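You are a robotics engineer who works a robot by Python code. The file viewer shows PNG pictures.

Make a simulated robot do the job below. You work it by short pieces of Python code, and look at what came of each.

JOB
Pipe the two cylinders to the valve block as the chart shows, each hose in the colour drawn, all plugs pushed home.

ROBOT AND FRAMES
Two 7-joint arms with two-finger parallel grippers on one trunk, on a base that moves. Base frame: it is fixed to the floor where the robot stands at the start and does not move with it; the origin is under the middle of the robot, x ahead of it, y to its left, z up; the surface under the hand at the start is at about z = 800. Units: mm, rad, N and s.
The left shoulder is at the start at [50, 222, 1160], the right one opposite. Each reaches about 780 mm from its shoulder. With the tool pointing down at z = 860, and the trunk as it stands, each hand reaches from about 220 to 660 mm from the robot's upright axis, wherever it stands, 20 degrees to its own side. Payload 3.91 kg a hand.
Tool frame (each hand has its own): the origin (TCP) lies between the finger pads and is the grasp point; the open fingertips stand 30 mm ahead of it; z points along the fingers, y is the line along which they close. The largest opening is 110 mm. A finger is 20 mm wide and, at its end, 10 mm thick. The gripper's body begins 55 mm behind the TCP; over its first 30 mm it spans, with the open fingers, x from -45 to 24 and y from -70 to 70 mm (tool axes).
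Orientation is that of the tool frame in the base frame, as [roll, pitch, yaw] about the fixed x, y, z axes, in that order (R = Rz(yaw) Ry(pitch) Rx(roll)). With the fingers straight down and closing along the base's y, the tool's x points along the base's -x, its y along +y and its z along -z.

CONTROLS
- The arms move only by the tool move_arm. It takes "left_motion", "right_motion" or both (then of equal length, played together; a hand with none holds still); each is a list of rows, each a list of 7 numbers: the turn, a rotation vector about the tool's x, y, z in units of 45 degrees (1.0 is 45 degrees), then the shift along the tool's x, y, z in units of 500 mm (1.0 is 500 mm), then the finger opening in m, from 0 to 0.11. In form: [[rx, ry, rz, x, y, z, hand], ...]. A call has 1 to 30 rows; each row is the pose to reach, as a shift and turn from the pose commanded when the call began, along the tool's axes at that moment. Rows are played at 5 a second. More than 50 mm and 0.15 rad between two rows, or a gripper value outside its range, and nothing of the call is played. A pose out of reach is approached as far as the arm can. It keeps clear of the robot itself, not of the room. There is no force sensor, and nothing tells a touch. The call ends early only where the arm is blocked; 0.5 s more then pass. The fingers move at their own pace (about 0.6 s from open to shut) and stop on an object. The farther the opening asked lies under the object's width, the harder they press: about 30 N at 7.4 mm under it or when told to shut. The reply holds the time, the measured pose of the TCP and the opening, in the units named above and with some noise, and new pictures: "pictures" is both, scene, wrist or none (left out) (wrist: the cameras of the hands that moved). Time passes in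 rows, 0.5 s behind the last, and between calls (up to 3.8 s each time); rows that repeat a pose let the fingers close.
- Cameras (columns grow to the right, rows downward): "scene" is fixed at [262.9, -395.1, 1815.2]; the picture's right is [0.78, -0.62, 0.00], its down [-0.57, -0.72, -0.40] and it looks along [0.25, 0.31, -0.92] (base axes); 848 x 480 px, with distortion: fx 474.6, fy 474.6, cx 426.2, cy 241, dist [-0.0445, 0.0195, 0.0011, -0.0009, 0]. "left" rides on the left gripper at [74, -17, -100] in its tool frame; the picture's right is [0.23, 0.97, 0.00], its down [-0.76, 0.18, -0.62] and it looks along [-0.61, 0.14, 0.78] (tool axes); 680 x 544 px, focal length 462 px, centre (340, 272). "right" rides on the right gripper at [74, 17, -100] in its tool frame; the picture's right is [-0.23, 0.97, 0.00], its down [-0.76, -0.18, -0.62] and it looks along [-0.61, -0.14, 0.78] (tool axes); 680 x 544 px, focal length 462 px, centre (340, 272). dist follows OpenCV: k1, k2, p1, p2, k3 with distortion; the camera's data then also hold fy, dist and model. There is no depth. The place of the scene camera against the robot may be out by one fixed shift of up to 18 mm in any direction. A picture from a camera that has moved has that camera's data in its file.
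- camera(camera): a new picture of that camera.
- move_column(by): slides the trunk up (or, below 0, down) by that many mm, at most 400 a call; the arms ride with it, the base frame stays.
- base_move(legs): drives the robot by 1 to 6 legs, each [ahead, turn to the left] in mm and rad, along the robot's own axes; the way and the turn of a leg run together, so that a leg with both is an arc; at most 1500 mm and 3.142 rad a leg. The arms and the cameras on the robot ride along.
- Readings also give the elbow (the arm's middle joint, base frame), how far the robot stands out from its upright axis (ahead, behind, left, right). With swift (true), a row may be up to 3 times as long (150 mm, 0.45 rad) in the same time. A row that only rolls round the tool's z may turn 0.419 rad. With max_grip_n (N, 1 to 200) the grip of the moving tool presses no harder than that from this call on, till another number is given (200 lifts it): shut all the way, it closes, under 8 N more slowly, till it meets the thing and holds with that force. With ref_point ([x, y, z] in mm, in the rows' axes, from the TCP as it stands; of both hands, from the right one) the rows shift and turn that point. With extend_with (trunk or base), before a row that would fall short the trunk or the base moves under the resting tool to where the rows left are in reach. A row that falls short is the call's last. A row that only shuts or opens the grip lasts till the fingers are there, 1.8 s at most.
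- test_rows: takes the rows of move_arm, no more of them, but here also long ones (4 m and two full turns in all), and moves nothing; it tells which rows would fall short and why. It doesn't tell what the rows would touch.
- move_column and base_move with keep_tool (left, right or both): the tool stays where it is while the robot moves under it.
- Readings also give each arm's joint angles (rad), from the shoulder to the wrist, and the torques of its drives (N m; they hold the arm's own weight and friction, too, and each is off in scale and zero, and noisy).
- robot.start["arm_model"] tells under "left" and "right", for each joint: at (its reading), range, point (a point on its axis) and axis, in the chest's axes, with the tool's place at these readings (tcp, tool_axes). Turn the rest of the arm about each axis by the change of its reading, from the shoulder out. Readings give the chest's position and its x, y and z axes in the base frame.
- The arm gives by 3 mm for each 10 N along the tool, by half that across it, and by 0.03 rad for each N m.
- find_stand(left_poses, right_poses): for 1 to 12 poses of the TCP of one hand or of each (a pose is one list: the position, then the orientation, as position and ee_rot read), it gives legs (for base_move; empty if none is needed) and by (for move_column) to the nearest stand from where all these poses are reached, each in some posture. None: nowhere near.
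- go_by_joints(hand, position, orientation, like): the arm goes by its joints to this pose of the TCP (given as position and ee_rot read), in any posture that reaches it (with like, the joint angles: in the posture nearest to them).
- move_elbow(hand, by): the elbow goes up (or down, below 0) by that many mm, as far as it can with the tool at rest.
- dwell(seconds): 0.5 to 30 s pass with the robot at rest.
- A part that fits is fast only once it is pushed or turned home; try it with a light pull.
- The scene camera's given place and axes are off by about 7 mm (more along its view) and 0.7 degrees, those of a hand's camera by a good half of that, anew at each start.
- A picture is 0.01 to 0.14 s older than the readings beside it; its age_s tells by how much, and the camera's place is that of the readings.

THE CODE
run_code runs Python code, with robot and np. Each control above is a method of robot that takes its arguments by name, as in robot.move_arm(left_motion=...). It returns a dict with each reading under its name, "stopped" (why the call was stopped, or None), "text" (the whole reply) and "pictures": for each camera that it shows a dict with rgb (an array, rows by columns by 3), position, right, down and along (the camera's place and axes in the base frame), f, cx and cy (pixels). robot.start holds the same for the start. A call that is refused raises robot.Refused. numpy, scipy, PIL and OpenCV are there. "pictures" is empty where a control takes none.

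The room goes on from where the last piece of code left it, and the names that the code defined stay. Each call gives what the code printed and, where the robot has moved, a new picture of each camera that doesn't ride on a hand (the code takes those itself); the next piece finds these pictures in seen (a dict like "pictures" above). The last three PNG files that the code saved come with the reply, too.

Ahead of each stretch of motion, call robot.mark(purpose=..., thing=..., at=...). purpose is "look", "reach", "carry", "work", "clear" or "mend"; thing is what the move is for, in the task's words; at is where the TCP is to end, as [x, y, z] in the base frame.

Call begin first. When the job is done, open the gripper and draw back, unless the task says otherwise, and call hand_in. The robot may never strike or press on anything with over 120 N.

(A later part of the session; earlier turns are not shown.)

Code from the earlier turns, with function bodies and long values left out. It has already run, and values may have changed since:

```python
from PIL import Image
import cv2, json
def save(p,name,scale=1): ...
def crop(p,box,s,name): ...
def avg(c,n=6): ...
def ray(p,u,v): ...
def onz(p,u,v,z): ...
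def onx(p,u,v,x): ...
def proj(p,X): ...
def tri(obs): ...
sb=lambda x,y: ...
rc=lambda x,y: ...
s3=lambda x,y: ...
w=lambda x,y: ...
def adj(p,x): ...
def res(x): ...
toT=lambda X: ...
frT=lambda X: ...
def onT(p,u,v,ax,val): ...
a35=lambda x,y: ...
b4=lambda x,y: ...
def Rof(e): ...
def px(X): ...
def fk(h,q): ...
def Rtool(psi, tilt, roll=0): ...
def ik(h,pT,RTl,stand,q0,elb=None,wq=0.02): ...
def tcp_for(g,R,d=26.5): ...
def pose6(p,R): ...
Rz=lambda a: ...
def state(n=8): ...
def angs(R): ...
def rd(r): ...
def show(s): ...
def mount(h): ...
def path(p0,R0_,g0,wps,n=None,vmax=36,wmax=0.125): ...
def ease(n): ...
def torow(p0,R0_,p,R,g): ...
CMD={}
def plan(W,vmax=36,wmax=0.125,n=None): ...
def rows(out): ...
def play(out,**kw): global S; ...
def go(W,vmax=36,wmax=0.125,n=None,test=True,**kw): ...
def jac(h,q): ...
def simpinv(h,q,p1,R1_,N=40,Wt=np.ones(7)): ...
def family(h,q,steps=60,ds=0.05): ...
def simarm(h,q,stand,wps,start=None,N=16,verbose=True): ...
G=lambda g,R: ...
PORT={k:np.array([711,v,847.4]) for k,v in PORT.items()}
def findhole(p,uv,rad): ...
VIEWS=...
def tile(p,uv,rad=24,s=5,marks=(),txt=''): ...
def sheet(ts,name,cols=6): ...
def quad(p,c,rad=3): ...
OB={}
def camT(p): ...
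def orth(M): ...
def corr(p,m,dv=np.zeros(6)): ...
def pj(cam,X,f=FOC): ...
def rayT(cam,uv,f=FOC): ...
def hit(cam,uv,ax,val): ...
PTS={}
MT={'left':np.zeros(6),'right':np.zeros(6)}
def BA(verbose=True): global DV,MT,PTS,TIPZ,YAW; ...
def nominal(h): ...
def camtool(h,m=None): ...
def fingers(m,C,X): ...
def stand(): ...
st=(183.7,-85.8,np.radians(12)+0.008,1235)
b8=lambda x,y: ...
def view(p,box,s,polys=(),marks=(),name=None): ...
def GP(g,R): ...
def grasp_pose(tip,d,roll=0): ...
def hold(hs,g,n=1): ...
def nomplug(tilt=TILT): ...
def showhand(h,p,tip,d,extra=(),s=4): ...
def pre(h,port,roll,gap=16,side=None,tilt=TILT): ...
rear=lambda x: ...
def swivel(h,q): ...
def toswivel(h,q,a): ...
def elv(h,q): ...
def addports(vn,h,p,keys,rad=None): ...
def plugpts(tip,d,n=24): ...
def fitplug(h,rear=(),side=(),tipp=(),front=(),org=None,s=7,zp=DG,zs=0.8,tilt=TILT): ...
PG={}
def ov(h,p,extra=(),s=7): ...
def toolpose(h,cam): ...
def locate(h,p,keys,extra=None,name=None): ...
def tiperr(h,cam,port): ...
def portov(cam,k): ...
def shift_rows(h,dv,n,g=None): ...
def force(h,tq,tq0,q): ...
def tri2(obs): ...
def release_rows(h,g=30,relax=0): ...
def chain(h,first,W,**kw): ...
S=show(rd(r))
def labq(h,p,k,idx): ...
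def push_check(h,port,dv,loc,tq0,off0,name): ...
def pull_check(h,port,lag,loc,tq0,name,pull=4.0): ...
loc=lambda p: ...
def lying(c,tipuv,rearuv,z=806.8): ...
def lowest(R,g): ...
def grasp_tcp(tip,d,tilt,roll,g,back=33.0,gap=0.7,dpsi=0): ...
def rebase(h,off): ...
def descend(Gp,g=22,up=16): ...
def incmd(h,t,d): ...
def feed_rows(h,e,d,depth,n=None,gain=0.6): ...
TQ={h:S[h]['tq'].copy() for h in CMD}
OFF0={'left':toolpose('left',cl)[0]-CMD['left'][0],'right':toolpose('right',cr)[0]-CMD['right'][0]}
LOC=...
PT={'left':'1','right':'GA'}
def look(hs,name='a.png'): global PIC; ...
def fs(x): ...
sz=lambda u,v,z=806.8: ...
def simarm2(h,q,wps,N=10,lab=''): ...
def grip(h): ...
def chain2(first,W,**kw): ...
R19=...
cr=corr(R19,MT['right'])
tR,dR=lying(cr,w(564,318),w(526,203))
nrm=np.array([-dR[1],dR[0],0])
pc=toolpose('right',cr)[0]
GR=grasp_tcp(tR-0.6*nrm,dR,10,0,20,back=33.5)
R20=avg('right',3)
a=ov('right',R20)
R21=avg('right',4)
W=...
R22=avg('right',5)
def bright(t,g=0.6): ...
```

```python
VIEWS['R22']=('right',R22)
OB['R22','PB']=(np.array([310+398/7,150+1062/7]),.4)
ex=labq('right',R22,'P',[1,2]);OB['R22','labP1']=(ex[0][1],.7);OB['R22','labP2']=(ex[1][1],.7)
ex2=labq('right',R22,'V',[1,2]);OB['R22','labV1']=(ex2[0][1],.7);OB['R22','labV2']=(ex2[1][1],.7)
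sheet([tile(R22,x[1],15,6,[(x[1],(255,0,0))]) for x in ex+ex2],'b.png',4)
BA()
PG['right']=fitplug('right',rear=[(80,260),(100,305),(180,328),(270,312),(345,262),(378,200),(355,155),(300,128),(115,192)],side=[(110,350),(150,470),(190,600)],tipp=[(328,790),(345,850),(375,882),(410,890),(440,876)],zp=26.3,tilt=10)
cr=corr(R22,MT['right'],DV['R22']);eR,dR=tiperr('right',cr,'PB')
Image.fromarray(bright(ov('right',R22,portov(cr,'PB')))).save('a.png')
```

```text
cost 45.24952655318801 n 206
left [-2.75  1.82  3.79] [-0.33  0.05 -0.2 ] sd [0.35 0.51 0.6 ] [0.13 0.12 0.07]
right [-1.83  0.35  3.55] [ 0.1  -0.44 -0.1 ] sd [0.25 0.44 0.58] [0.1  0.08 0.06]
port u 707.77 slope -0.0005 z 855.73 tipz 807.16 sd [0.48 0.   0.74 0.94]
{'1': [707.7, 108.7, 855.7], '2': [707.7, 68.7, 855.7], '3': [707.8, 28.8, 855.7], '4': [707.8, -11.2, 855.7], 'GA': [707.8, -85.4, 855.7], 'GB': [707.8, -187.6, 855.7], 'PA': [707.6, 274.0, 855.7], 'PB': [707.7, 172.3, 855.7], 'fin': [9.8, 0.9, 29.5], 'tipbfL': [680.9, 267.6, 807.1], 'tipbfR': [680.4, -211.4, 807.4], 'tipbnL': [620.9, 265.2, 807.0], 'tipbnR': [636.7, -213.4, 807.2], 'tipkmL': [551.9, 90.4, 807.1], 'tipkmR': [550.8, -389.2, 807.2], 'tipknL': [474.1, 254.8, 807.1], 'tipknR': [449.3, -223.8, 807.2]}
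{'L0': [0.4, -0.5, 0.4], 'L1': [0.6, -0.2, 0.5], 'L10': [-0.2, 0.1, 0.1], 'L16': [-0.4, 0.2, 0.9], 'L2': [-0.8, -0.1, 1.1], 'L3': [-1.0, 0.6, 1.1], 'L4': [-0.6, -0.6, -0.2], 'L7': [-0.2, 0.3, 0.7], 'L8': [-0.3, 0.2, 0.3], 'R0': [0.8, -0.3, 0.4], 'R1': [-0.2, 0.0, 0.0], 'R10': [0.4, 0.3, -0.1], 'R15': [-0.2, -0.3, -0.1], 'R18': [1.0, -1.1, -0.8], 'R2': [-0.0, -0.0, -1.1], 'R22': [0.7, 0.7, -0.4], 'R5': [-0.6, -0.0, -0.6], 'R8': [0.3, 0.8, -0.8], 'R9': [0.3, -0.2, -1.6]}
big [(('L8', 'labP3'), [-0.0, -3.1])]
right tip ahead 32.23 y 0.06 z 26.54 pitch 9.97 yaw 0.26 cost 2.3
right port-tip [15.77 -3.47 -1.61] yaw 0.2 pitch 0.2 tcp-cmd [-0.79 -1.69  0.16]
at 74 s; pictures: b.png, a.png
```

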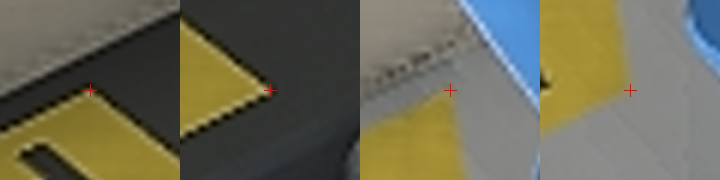

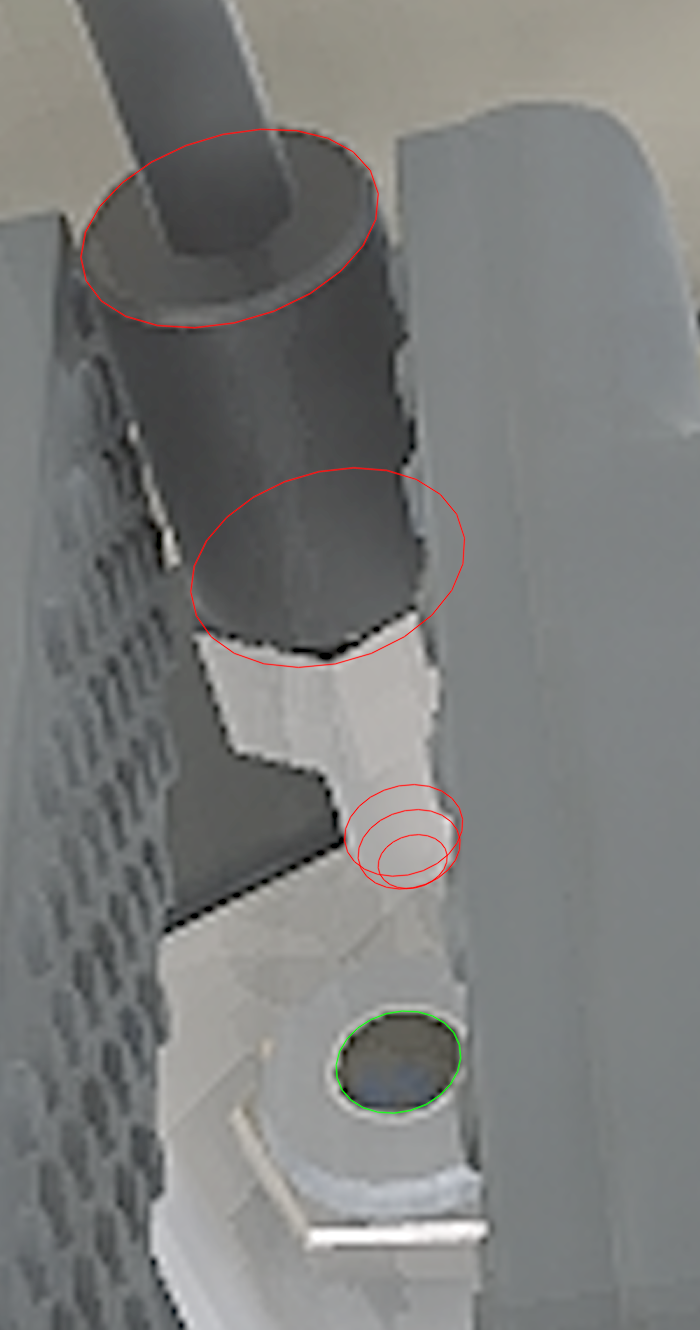

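```python
def insert(h,port,e,d,cam,loc,name,over=8.5,bias=(0,0,0),full=14.4):
    PT[h]=port;LOC[h]=loc;TQ[h]=S[h]['tq'].copy();OFF0[h]=toolpose(h,cam)[0]-CMD[h][0];e=e+np.array(bias)
    t=robot.test_rows(**rows({h:feed_rows(h,e,d,full+over+1,10)}))['text'];print(t)
    if t!='every row is in reach': return
    out={h:feed_rows(h,e,d,6,6)}
    robot.mark(purpose='carry',thing=name,at=list(map(float,frT(out[h][-1][0]))))
    play(out);E,LAG=look([h],'a.png');F=force(h,S[h]['tq'],TQ[h],S[h]['q'])
    if E[h][0]>-3.0 or F[0]>7: print('not entering');return
    out={h:shift_rows(h,[full+E[h][0]+over-LAG[h],0,0],6)}
    robot.mark(purpose='work',thing='push home: '+name,at=list(map(float,frT(out[h][-1][0]))))
    play(out);E,LAG=look([h],'b.png')
    if E[h][0]>-13.8: print('not home');return
    out={h:shift_rows(h,[-(LAG[h]+3.5),0,0],4)}
    robot.mark(purpose='work',thing='light pull: '+name,at=list(map(float,frT(out[h][-1][0]))))
    play(out);E,LAG=look([h],'c.png')
    Image.fromarray(bright(np.hstack([np.array(Image.open(n))[400:1150] for n in ('a.png','b.png','c.png')]))).save('d.png')
    import os
    for n in ('a.png','b.png','c.png'): os.remove(n)
    return E[h]
loc=lambda p:locate('right',p,[],labq('right',p,'P',[1,2])+labq('right',p,'V',[1,2]))[0]
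print(insert('right','PB',eR,dR,cr,loc,'black plug in PRESS B',bias=(0,-0.1,0.3)));show(S)
```

```text
every row is in reach
right locate shift [ 1.11 -0.4  -0.49] cost 1.1
right port-tip [-3.98  0.18 -0.51] yaw 0.4 pitch -0.2 tcp-cmd [-2.65 -2.12  0.47]
  force [ 2.81 -1.25 -2.39] lag 1.9 grip 12.9
right locate shift [ 0.85 -1.08 -1.08] cost 1.6
right port-tip [-14.82  -0.08  -0.45] yaw 0.3 pitch -0.9 tcp-cmd [-8.59 -1.68  0.9 ]
  force [15.72  1.95 -3.89] lag 7.8 grip 12.9
right locate shift [ 1.21 -0.97  0.69] cost 1.3
right port-tip [-14.62   0.03  -0.59] yaw -0.0 pitch 0.5 tcp-cmd [ 1.87 -1.69  0.12]
  force [-5.65 -3.38 -0.3 ] lag -2.7 grip 12.9
[-14.62   0.03  -0.59]
left p [510.34 222.26 883.2 ] psi,tilt,roll [15.96 18.89 -7.3 ] g 32.3 el [189. 169. 939.] q [-0.03  0.08  0.05  2.11  0.2  -1.75  0.12]
right p [684.6  163.82 879.4 ] psi,tilt,roll [ 0.05 10.53 22.15] g 12.9 el [ 478. -138. 1069.] q [ 0.89 -0.33 -0.77  0.71  0.48 -1.15  0.98]
chest [ 184.82  -85.54 1234.2 ] base [162.4, -125.5, 0.012] t 78.2 stopped None
at 78 s; pictures: scene
```

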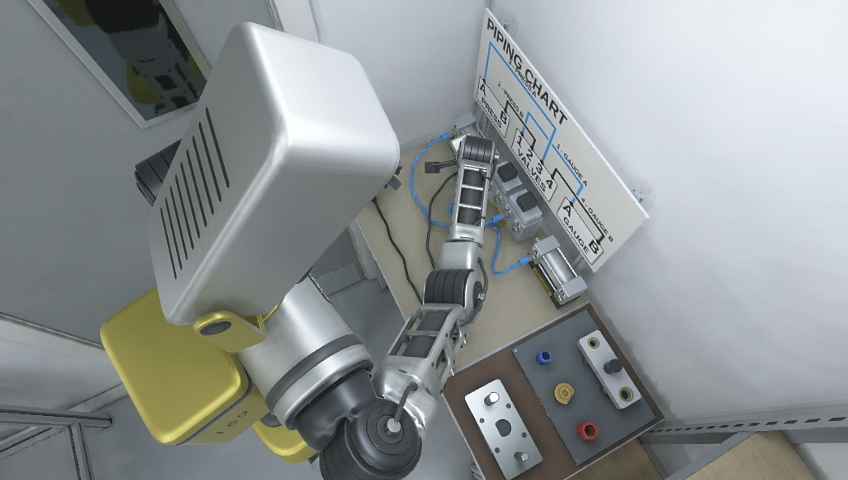

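View /workdir/runs/start0/d.png

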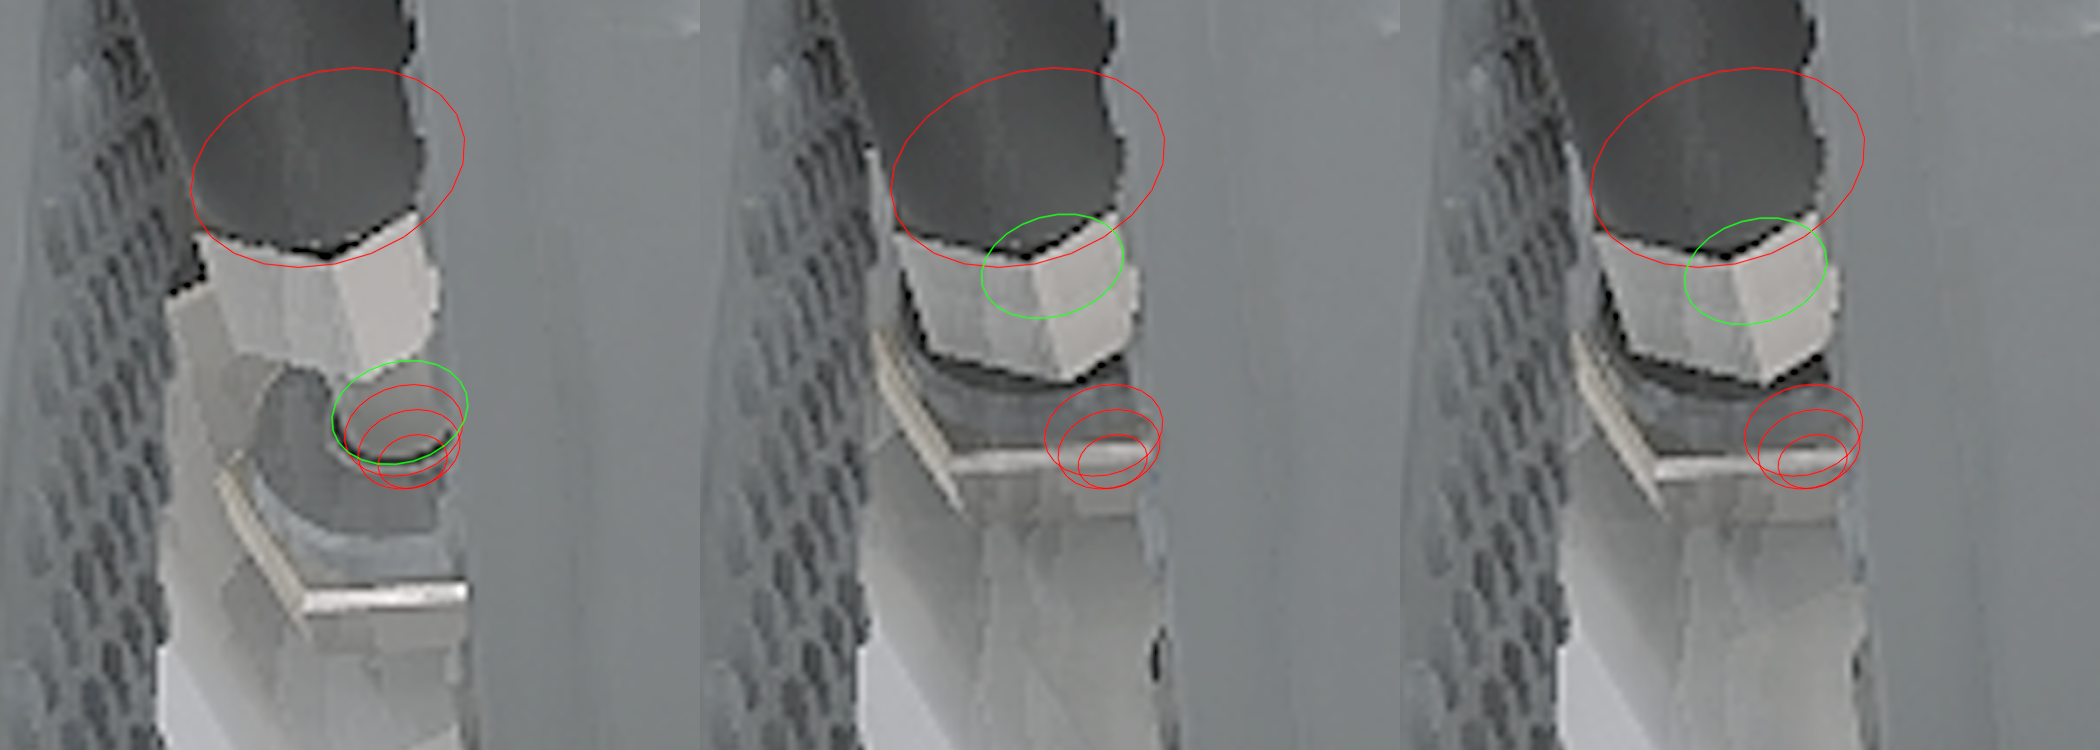

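```python
S2=avg('scene',6);crop(S2,(400,230,520,380),8,'a.png')
print(sz(463,333),sz(470,346))
```

```text
[ 506.77 -158.87  806.8 ] [ 506.88 -189.62  806.8 ]
at 78 s; pictures: a.png
```

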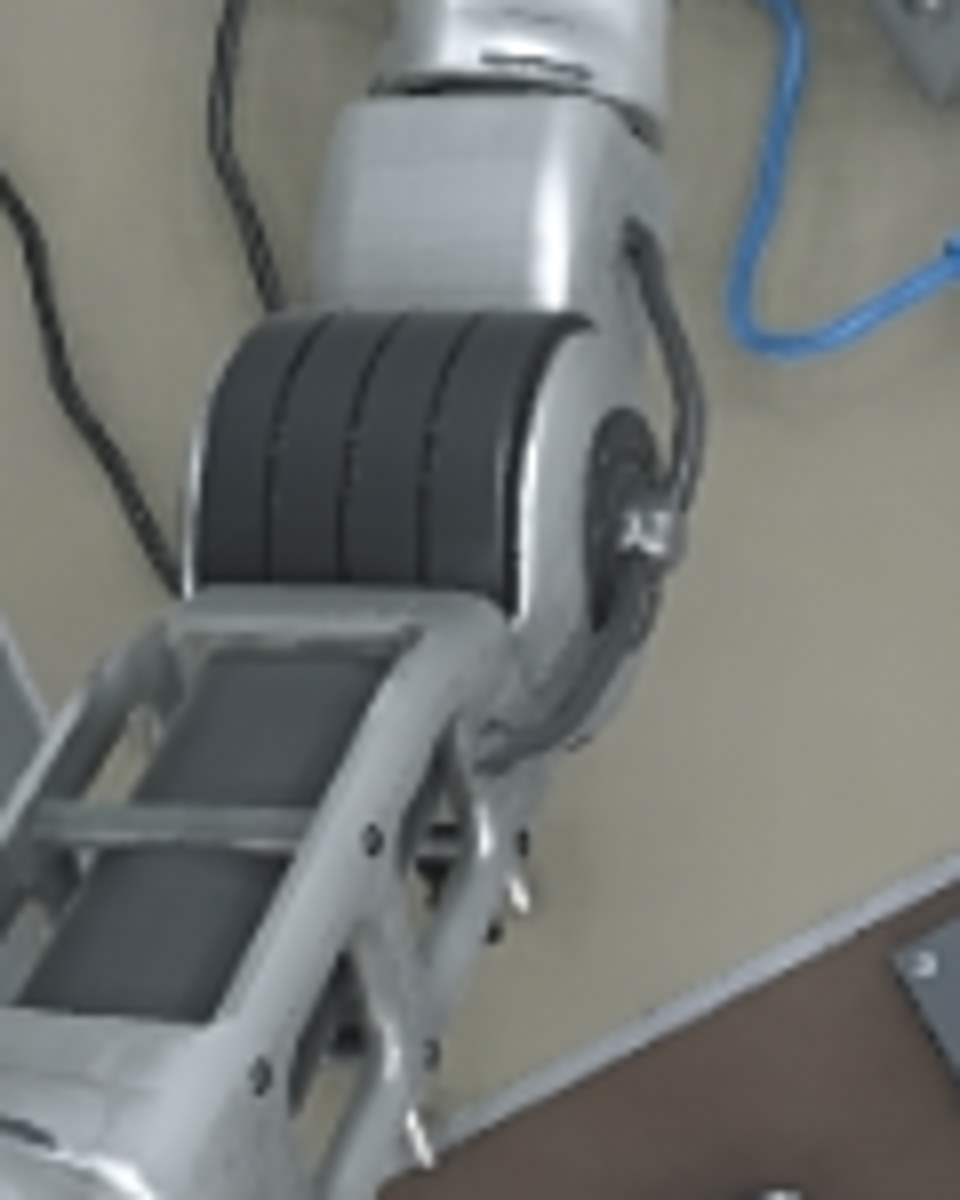

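```python
t_=sz(465.3,343.6);print(t_)
W=[(*GP(grip('right')+[-8,-9,26],Rtool(-1,12,22)),28),(*GP((600,20,892),Rtool(-38,18,20)),28),(*GP((t_[0]+2,t_[1]+38,848),Rtool(-86,10,14)),28)]
q=simarm2('right',S['right']['q'],[x[:2] for x in W],lab='kmR')
q=simarm2('right',q,[GP((t_[0],t_[1]+33,807),Rtool(-90,8,6))],lab='grasp')
out=chain2({'right':release_rows('right',28,2.5)},{'right':W},vmax=36,wmax=0.125)
t=robot.test_rows(**rows(out))['text'];print(len(out['right']),t)
if t=='every row is in reach':
    robot.mark(purpose='reach',thing='black hose, other plug',at=list(map(float,frT(W[-1][0]))))
    r=play(out);show(S)
    R23=avg('right',4);save(R23,'a.png',1.5)
```

```text
[ 500.47 -180.79  806.8 ]
kmR right q [ 0.27  0.42 -0.99  2.18  0.18 -2.02  2.78] el [ 387. -378.  970.] j6min -2.04 elbow v -378..-165 obstacle 137 stretch 307
grasp right q [ 0.22  0.43 -0.9   2.04  0.3  -1.91  2.77] el [ 375. -382.  967.] j6min -2.01 elbow v -382..-379 obstacle 133 stretch 340
18 every row is in reach
left p [510.21 220.5  883.  ] psi,tilt,roll [15.99 18.95 -7.35] g 32.3 el [190. 169. 941.] q [-0.03  0.08  0.05  2.11  0.2  -1.74  0.12]
right p [ 494.74 -141.53  871.9 ] psi,tilt,roll [-86.25  10.1   13.92] g 28.2 el [ 281. -317.  934.] q [-0.07  0.12 -0.64  2.18 -0.27 -2.    2.28]
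chest [ 184.49  -85.41 1235.9 ] base [162.1, -125.5, 0.012] t 82.2 stopped None
at 82 s; pictures: scene, a.png
```

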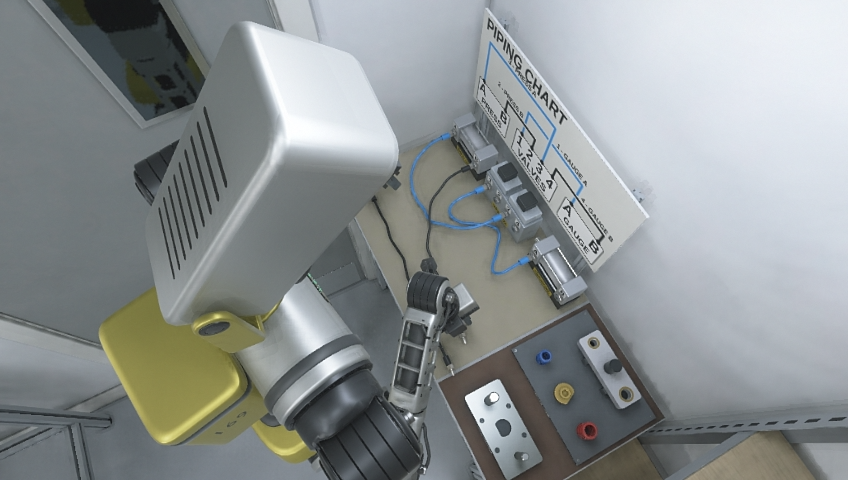

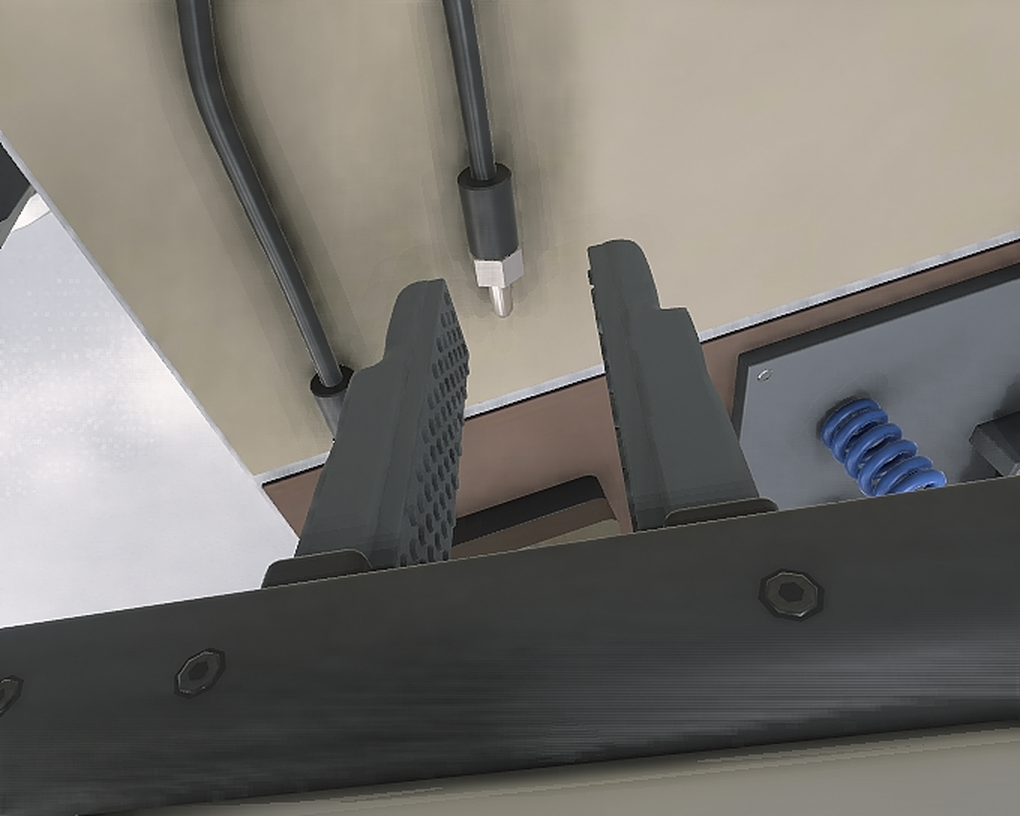

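```python
cr=corr(R23,MT['right']);tR,dR=lying(cr,w(502,308),w(485,177));print(tR,dR,np.degrees(np.arctan2(dR[1],dR[0])))
oc=toolpose('right',cr)[0]-CMD['right'][0];print(oc,S['right']['p']-CMD['right'][0])
print('near hose plug rear',hit(cr,w(332,379),2,806.8))
view(R23,(280,95,370,225),7,[(pj(cr,x),(255,0,0)) for x in plugpts(tR,dR)],name='a.png')
GR=grasp_tcp(tR,dR,6,7,24,back=33.5);print(GR[0],GR[2])
WD=descend(GR,24);WD[0]=(GR[0]+[-1,0,16],Rtool(angs(GR[1])[0]+1,7,11),26)
q=simarm('right',S['right']['q'],st,[x[:2] for x in WD],N=6)
DG=27.1;BACK=32.5
g_=GR[0]+GR[1][:,2]*DG
W=[GP(g_+[6,12,20],Rtool(-84,9,17)),GP((560,-55,880),Rtool(-42,22,18)),GP((625,50,890),Rtool(-8,13,10)),pre('right','2',8,gap=15,side=-4.5,tilt=6)]
for k in (1,2,3,4): simarm('right',q,st,W[:k],N=8)
```

```text
len 42.91997076169779
[ 501.7  -180.64  806.8 ] [-0.07 -1.    0.  ] -94.29868637133431
[-1.52 -3.57  1.43] [-1.24 -2.81 -0.94]
near hose plug rear [ 450.36 -183.7   806.8 ]
[ 501.11 -144.13  833.74] 27.397593486090084
  right q [-0.09  0.07 -0.5   2.05 -0.15 -1.92  2.32] el [ 273. -306.  937.] margin 0.02 j6 rmin 238 elbow v -315..-306
  right q [-0.09  0.14 -0.66  2.13 -0.28 -1.86  2.29] el [ 276. -323.  938.] margin 0.09 j6 rmin 240 elbow v -323..-309
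  right q [ 0.25  0.12 -0.9   2.03 -0.2  -1.9   1.83] el [ 368. -293.  950.] margin 0.08 j6 rmin 243 elbow v -323..-293
  right q [ 0.62 -0.05 -0.83  1.54  0.28 -1.74  1.26] el [ 453. -224. 1001.] margin 0.06 j6 rmin 244 elbow v -323..-224
  right q [ 0.76 -0.14 -0.79  1.13  0.43 -1.59  1.01] el [ 476. -193. 1033.] margin 0.06 j6 rmin 243 elbow v -323..-193
at 82 s; pictures: a.png
```

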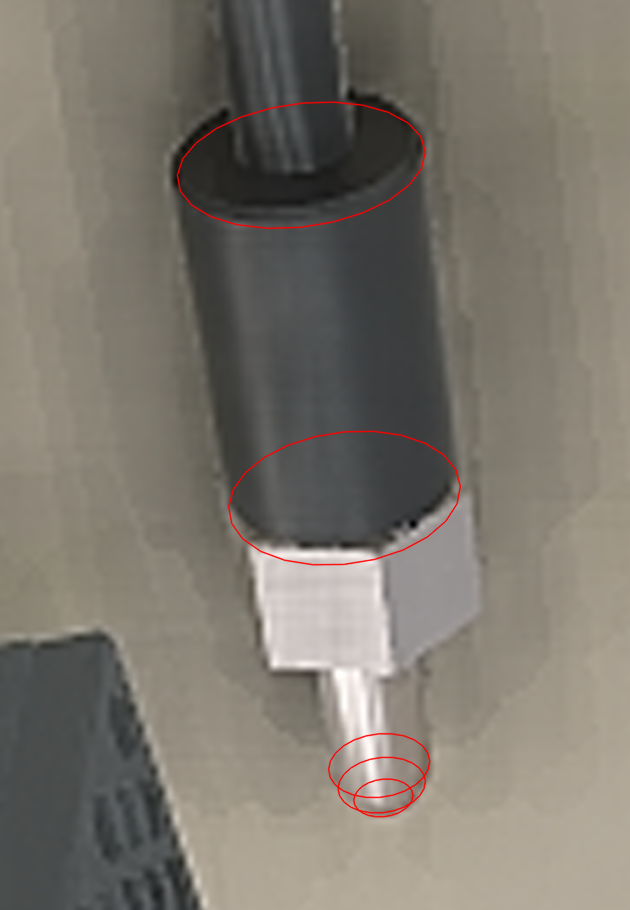

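```python
rebase('right',[-1.5,-3.4,0.1]);tR=tR+[0,0.8,0]
GR=grasp_tcp(tR,dR,6,7,24,back=33.5);WD=descend(GR,24);WD[0]=(GR[0]+[-1,0,16],Rtool(angs(GR[1])[0]+1,7,11),26)
robot.mark(purpose='reach',thing='black hose, other plug',at=list(map(float,frT(GR[0]))))
r=go({'right':WD},vmax=11,wmax=0.06);print(S['right']['p']-CMD['right'][0])
PG['right']=incmd('right',tR,dR);R24=avg('right',3);a=ov('right',R24)
if np.abs(S['right']['p']-CMD['right'][0]).max()<2.6:
    r=hold(['right'],0)
show(S);R25=avg('right',4)
Image.fromarray(bright(np.hstack([a,ov('right',R25)]))).save('a.png')
```

```text
[-0.7   3.01 -1.24]
left p [510.13 220.38 883.3 ] psi,tilt,roll [15.99 18.95 -7.35] g 32.3 el [190. 169. 941.] q [-0.03  0.08  0.05  2.11  0.2  -1.74  0.12]
right p [ 500.41 -140.33  832.5 ] psi,tilt,roll [-94.31   5.71   6.93] g 24.8 el [ 277. -311.  937.] q [-0.08  0.09 -0.52  2.05 -0.13 -1.92  2.36]
chest [ 184.22  -85.57 1235.9 ] base [162.1, -125.5, 0.012] t 83.7 stopped None
at 84 s; pictures: scene, a.png
```

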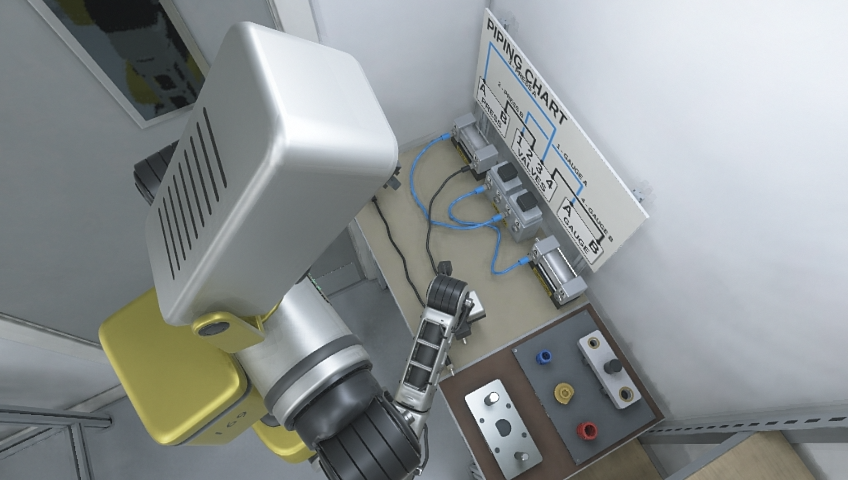

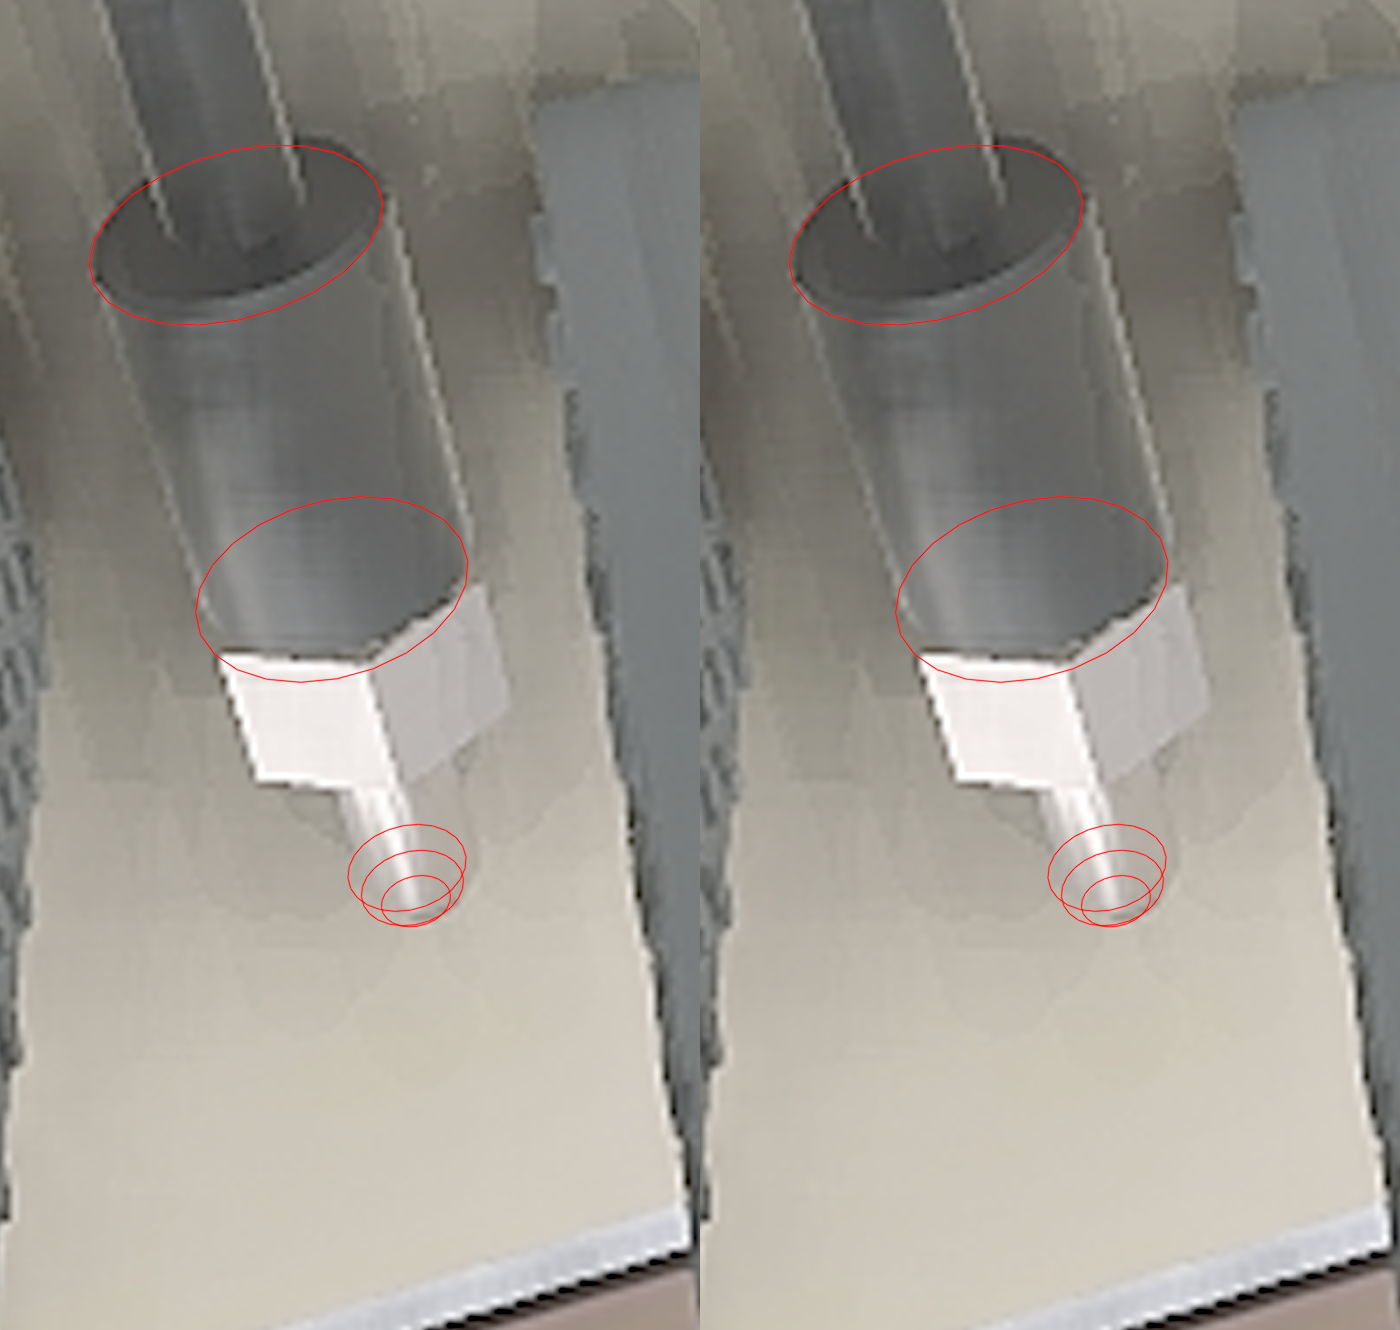

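```python
r=hold(['right'],0);print(S['right']['g'])
g_=grip('right')
W=[GP(g_+[7,10,20],Rtool(-85,9,17)),GP((578,-65,884),Rtool(-44,21,17)),GP((640,48,890),Rtool(-8,11,10)),pre('right','2',8,gap=15,side=-4.5,tilt=6)]
simarm('right',S['right']['q'],st,W,N=8)
if 11.5<S['right']['g']<15:
    robot.mark(purpose='carry',thing='black hose to valve port 2',at=list(map(float,frT(W[-1][0]))))
    r=go({'right':[(*x,0) for x in W]},vmax=26,wmax=0.12);show(S)
R26=avg('right',5)
Image.fromarray(bright(view(R26,(310,150,410,340),7))).save('a.png');save(R26,'b.png',1.5)
```

```text
13.0
  right q [ 0.77 -0.12 -0.81  1.13  0.46 -1.58  1.02] el [ 479. -196. 1034.] margin 0.03 j6 rmin 249 elbow v -327..-196
left p [510.32 220.42 883.2 ] psi,tilt,roll [15.99 18.95 -7.35] g 32.3 el [190. 169. 941.] q [-0.03  0.08  0.05  2.11  0.2  -1.74  0.12]
right p [658.12  70.98 879.1 ] psi,tilt,roll [0.12 5.91 8.47] g 13.0 el [ 474. -193. 1031.] q [ 0.76 -0.14 -0.8   1.11  0.44 -1.57  1.01]
chest [ 184.41  -85.53 1235.8 ] base [162.1, -125.5, 0.012] t 88.4 stopped None
at 88 s; pictures: scene, a.png, b.png
```

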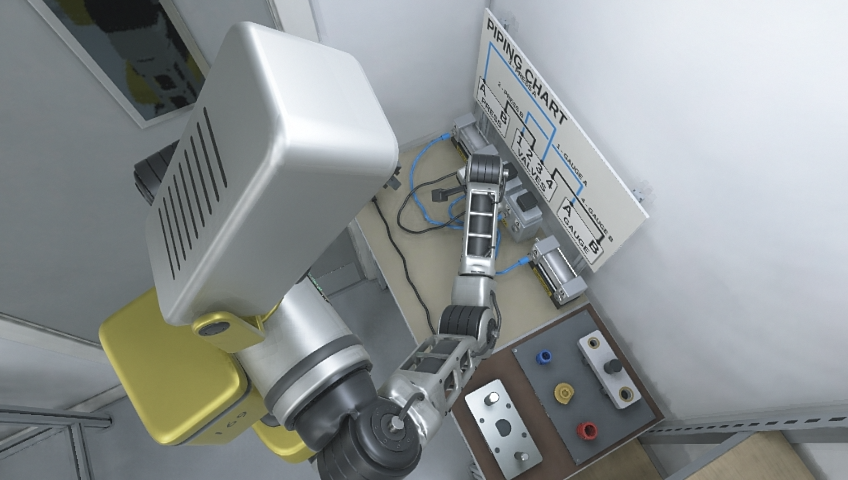

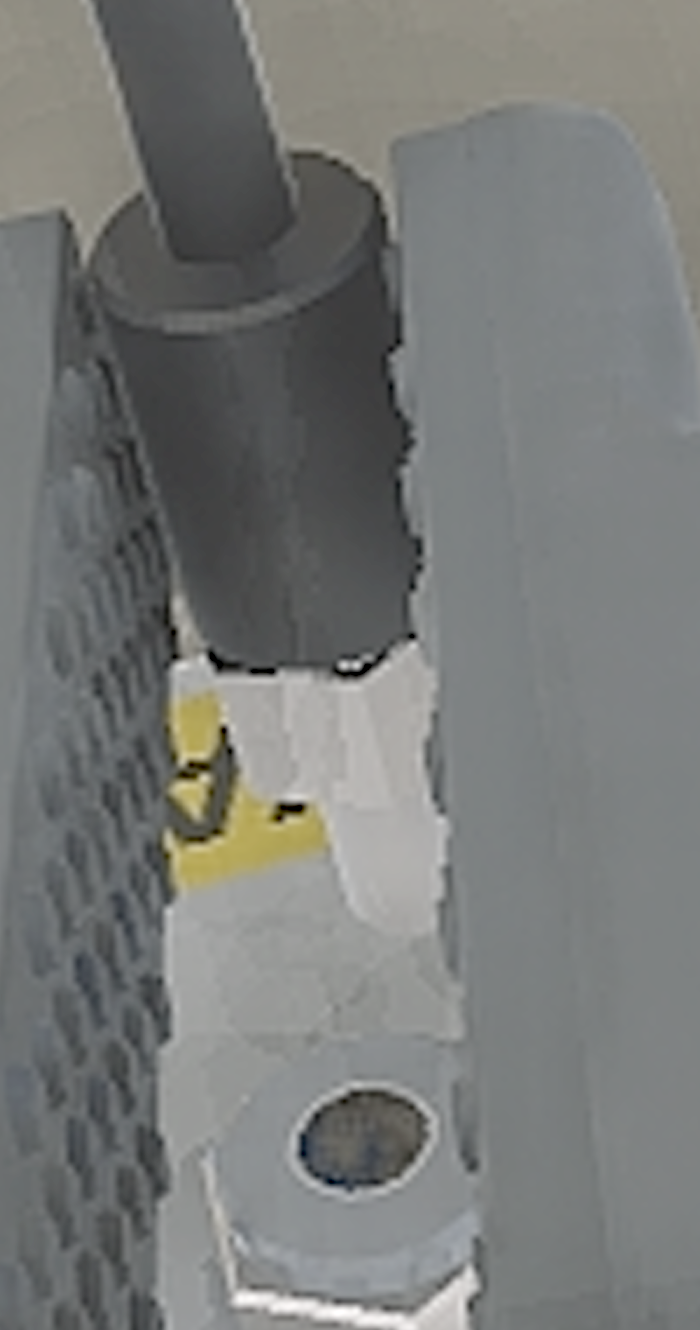

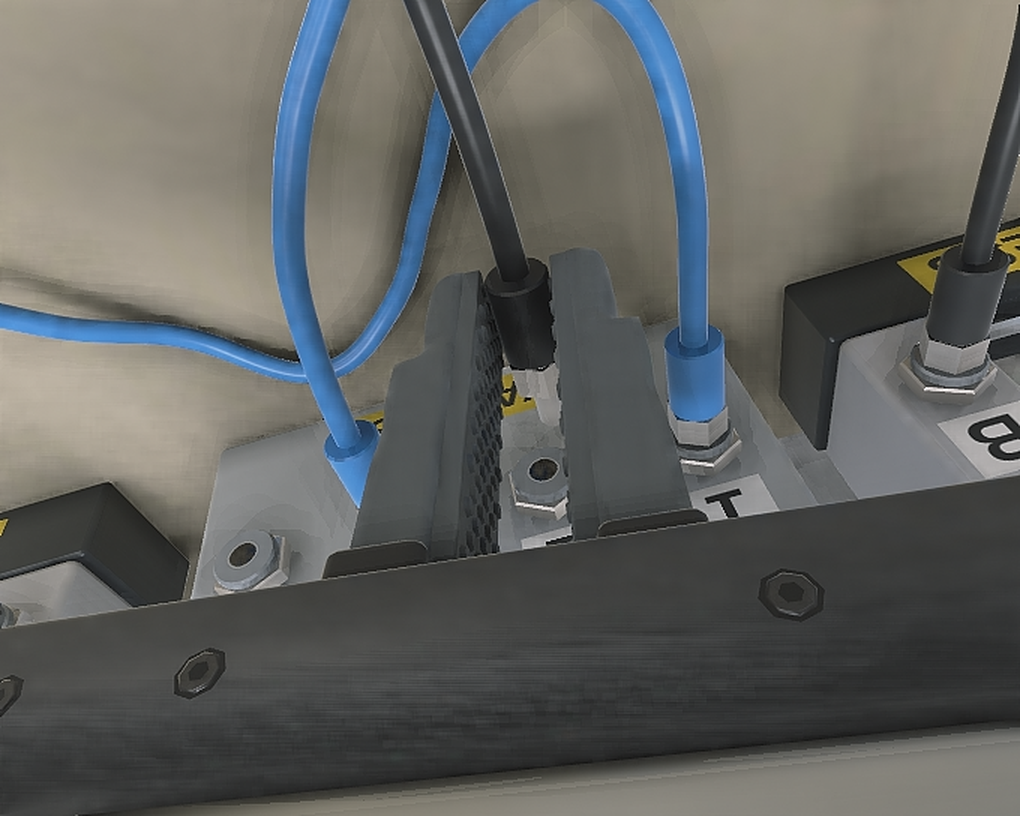

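```python
ts=addports('R26','right',R26,['4'])
OB['R26','2']=(np.array([310+364/7,150+1139/7]),.4)
def corner(p,uv,rad=3):
    im=p['rgb'].astype(np.float32);Y=(im[...,0]+im[...,1])/2-im[...,2]
    return cv2.cornerSubPix(Y,np.array([[uv]],np.float32),(rad,rad),(-1,-1),(3,30,.01))[0,0].astype(float)
cP=corner(R26,w(898,262));OB['R26','labP0']=(cP,.9);ts.append(tile(R26,cP,20,5,[(cP,(255,0,0))]));sheet(ts,'b.png',2)
BA()
PG['right']=fitplug('right',rear=[(88,275),(110,315),(185,335),(270,320),(345,278),(383,218),(362,178),(310,152),(120,212)],side=[(115,370),(160,510),(195,625)],tipp=[(328,830),(340,885),(365,920),(405,934),(432,928)],zp=26.8,tilt=6)
cr=corr(R26,MT['right'],DV['R26']);eR,dR=tiperr('right',cr,'2')
Image.fromarray(bright(ov('right',R26,portov(cr,'2')))).save('a.png')
view(R26,(420,150,680,330),5,[(pj(cr,x),(255,0,0)) for k in ('1','PB') for x in plugpts(PORT[k]+[14.4,0,0],[1,0,0])[3:]],name='c.png')
```

```text
cost 45.73898927101792 n 212
left [-2.72  1.79  3.78] [-0.34  0.04 -0.2 ] sd [0.34 0.51 0.6 ] [0.13 0.12 0.07]
right [-1.82  0.36  3.59] [ 0.1  -0.44 -0.1 ] sd [0.25 0.43 0.58] [0.1  0.08 0.06]
port u 707.71 slope -0.0004 z 855.81 tipz 807.23 sd [0.47 0.   0.73 0.93]
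{'1': [707.7, 108.7, 855.8], '2': [707.7, 68.7, 855.8], '3': [707.7, 28.8, 855.8], '4': [707.7, -11.2, 855.8], 'GA': [707.8, -85.4, 855.8], 'GB': [707.8, -187.5, 855.8], 'PA': [707.6, 273.9, 855.8], 'PB': [707.6, 172.2, 855.8], 'fin': [9.8, 0.9, 29.5], 'tipbfL': [680.8, 267.5, 807.1], 'tipbfR': [680.4, -211.4, 807.5], 'tipbnL': [620.9, 265.2, 807.1], 'tipbnR': [636.7, -213.3, 807.3], 'tipkmL': [551.8, 90.4, 807.2], 'tipkmR': [550.8, -389.1, 807.2], 'tipknL': [474.1, 254.8, 807.2], 'tipknR': [449.3, -223.8, 807.3]}
{'L0': [0.4, -0.5, 0.4], 'L1': [0.6, -0.2, 0.5], 'L10': [-0.2, 0.1, 0.1], 'L16': [-0.4, 0.2, 0.9], 'L2': [-0.8, -0.0, 1.1], 'L3': [-1.0, 0.6, 1.1], 'L4': [-0.6, -0.6, -0.2], 'L7': [-0.1, 0.3, 0.7], 'L8': [-0.3, 0.2, 0.3], 'R0': [0.9, -0.3, 0.5], 'R1': [-0.1, 0.0, 0.0], 'R10': [0.3, 0.3, -0.1], 'R15': [-0.3, -0.4, -0.1], 'R18': [1.0, -1.1, -0.7], 'R2': [-0.1, -0.1, -1.0], 'R22': [0.7, 0.7, -0.4], 'R26': [0.2, 0.0, -0.5], 'R5': [-0.6, -0.0, -0.5], 'R8': [0.3, 0.8, -0.7], 'R9': [0.2, -0.2, -1.5]}
big [(('L8', 'labP3'), [-0.0, -3.1])]
right tip ahead 33.60 y -0.05 z 26.76 pitch 6.20 yaw -0.27 cost 2.2
right port-tip [13.24 -5.79  1.96] yaw -0.2 pitch -0.4 tcp-cmd [ 0.72  1.34 -2.63]
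at 88 s; pictures: b.png, a.png, c.png
```

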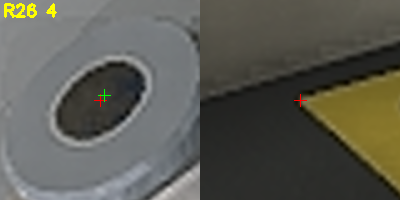

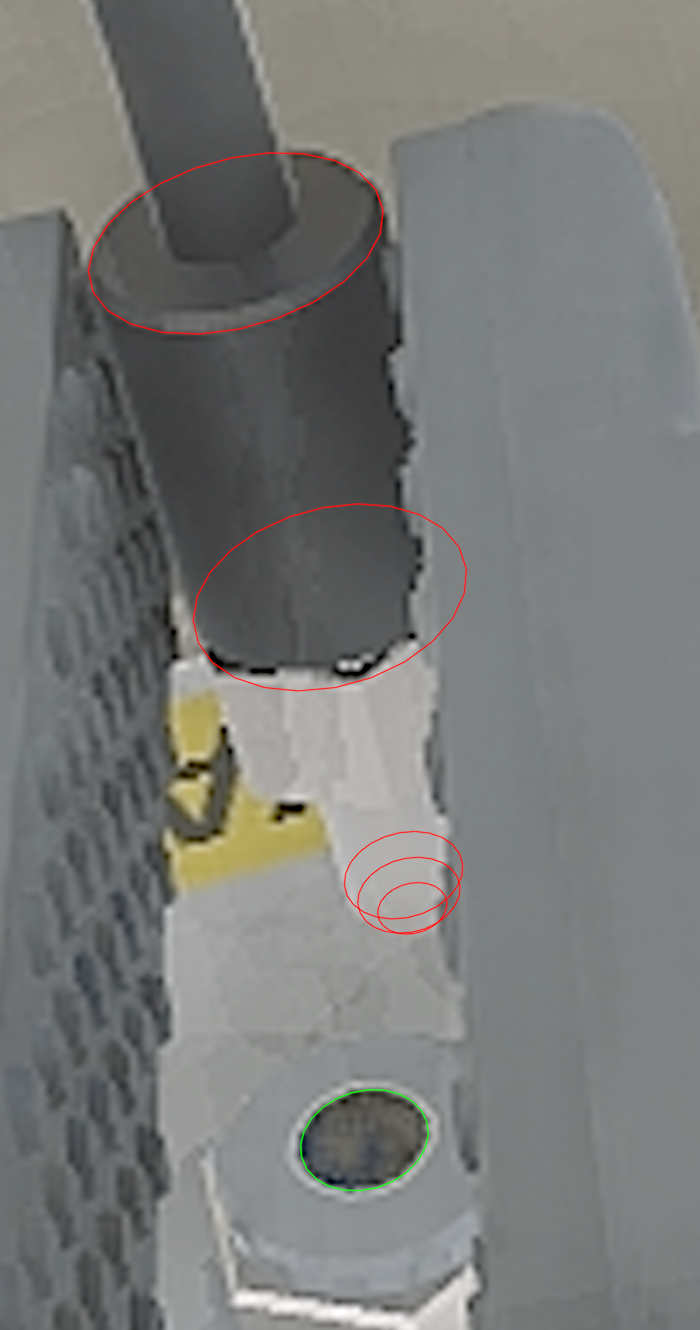

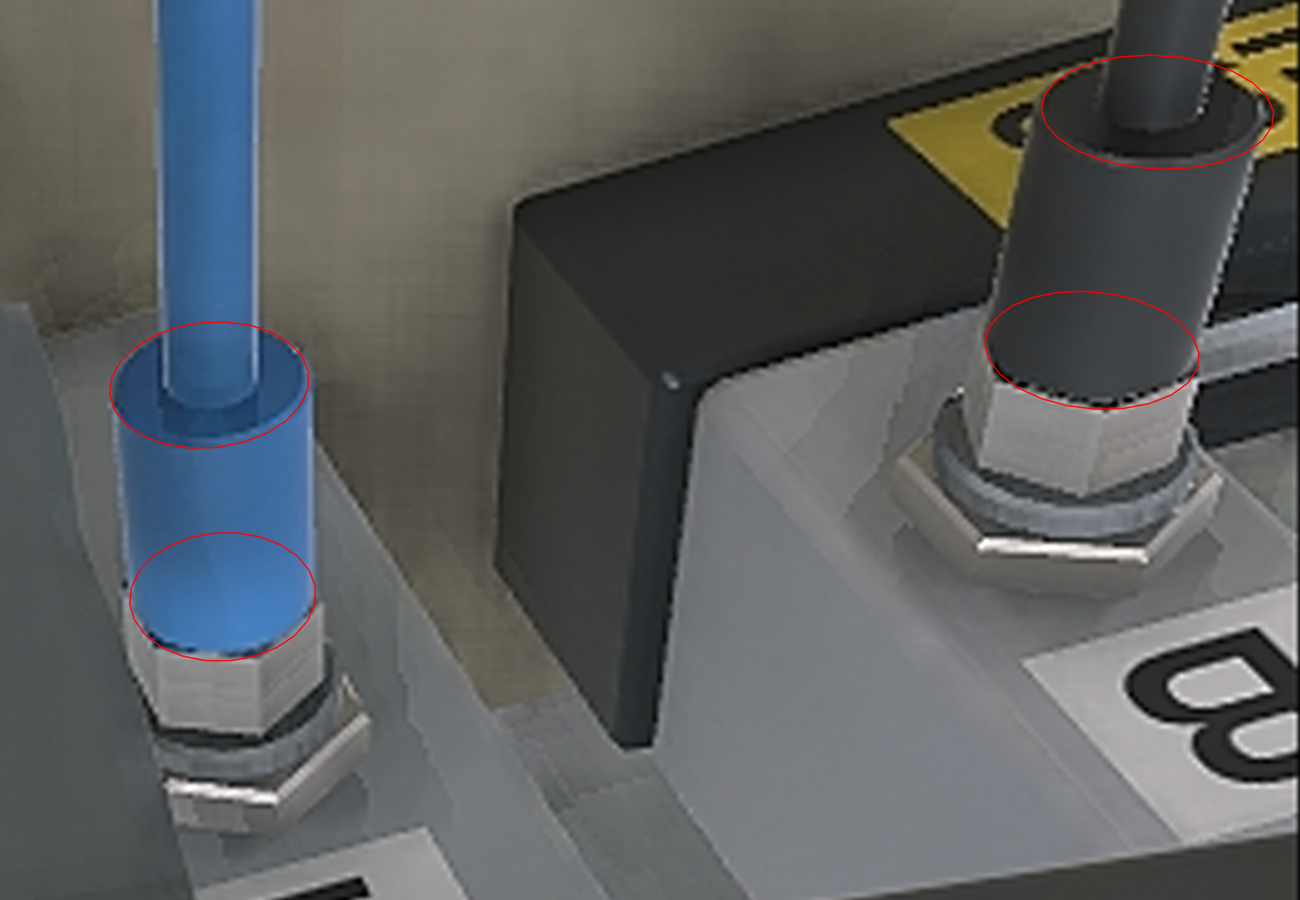

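```python
def loc2(p):
    c0_=corr(p,MT['right']);ex=[];uv=pj(c0_,PTS['labP0'])
    if 8<uv[0]<670 and 8<uv[1]<330:
        im=p['rgb'].astype(np.float32);Y=(im[...,0]+im[...,1])/2-im[...,2]
        x0,y0=int(uv[0]-10),int(uv[1]-10);m=Y[y0:y0+20,x0:x0+20]>55
        if m.sum()>8:
            yy,xx=np.nonzero(m);i=np.argmin(xx+0.3*yy);cP=corner(p,(x0+xx[i]-.5,y0+yy[i]));ex.append((PTS['labP0'],cP,.9))
    return locate('right',p,['4'],ex)[0]
print(insert('right','2',eR,dR,cr,loc2,'black plug in valve port 2',bias=(0,0,0.3)));show(S)
im=Image.open('d.png');im.resize((1400,500),Image.LANCZOS).save('e.png');save(PIC['right'],'f.png',1.5)
```

```text
every row is in reach
right locate shift [ 1.35  0.4  -1.66] cost 1.8
right port-tip [-4.96  0.15  0.12] yaw -0.1 pitch -0.3 tcp-cmd [-0.25  1.29 -2.94]
  force [ 2.2  -0.    1.71] lag 1.0 grip 12.9
right locate shift [ 1.37  0.52 -1.22] cost 1.4
right port-tip [-15.56   0.22   0.27] yaw -0.0 pitch -1.1 tcp-cmd [-6.23  1.22 -2.57]
  force [13.28  0.61  1.67] lag 7.0 grip 12.9
right locate shift [ 1.86 -0.54 -0.16] cost 1.5
right port-tip [-15.45   0.17  -0.03] yaw -0.3 pitch 0.3 tcp-cmd [ 3.41  1.37 -3.2 ]
  force [-6.91 -2.7   4.25] lag -2.7 grip 12.9
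[-15.45   0.17  -0.03]
left p [510.73 222.86 883.4 ] psi,tilt,roll [16.1  18.9  -7.41] g 32.3 el [190. 169. 941.] q [-0.03  0.08  0.05  2.11  0.2  -1.74  0.12]
right p [685.72  65.71 882.4 ] psi,tilt,roll [0.15 6.66 8.29] g 12.9 el [ 488. -188. 1046.] q [ 0.82 -0.14 -0.77  1.01  0.45 -1.53  0.95]
chest [ 185.37  -85.22 1235.4 ] base [162.3, -125.5, 0.012] t 92.3 stopped None
at 92 s; pictures: scene, e.png, f.png
```

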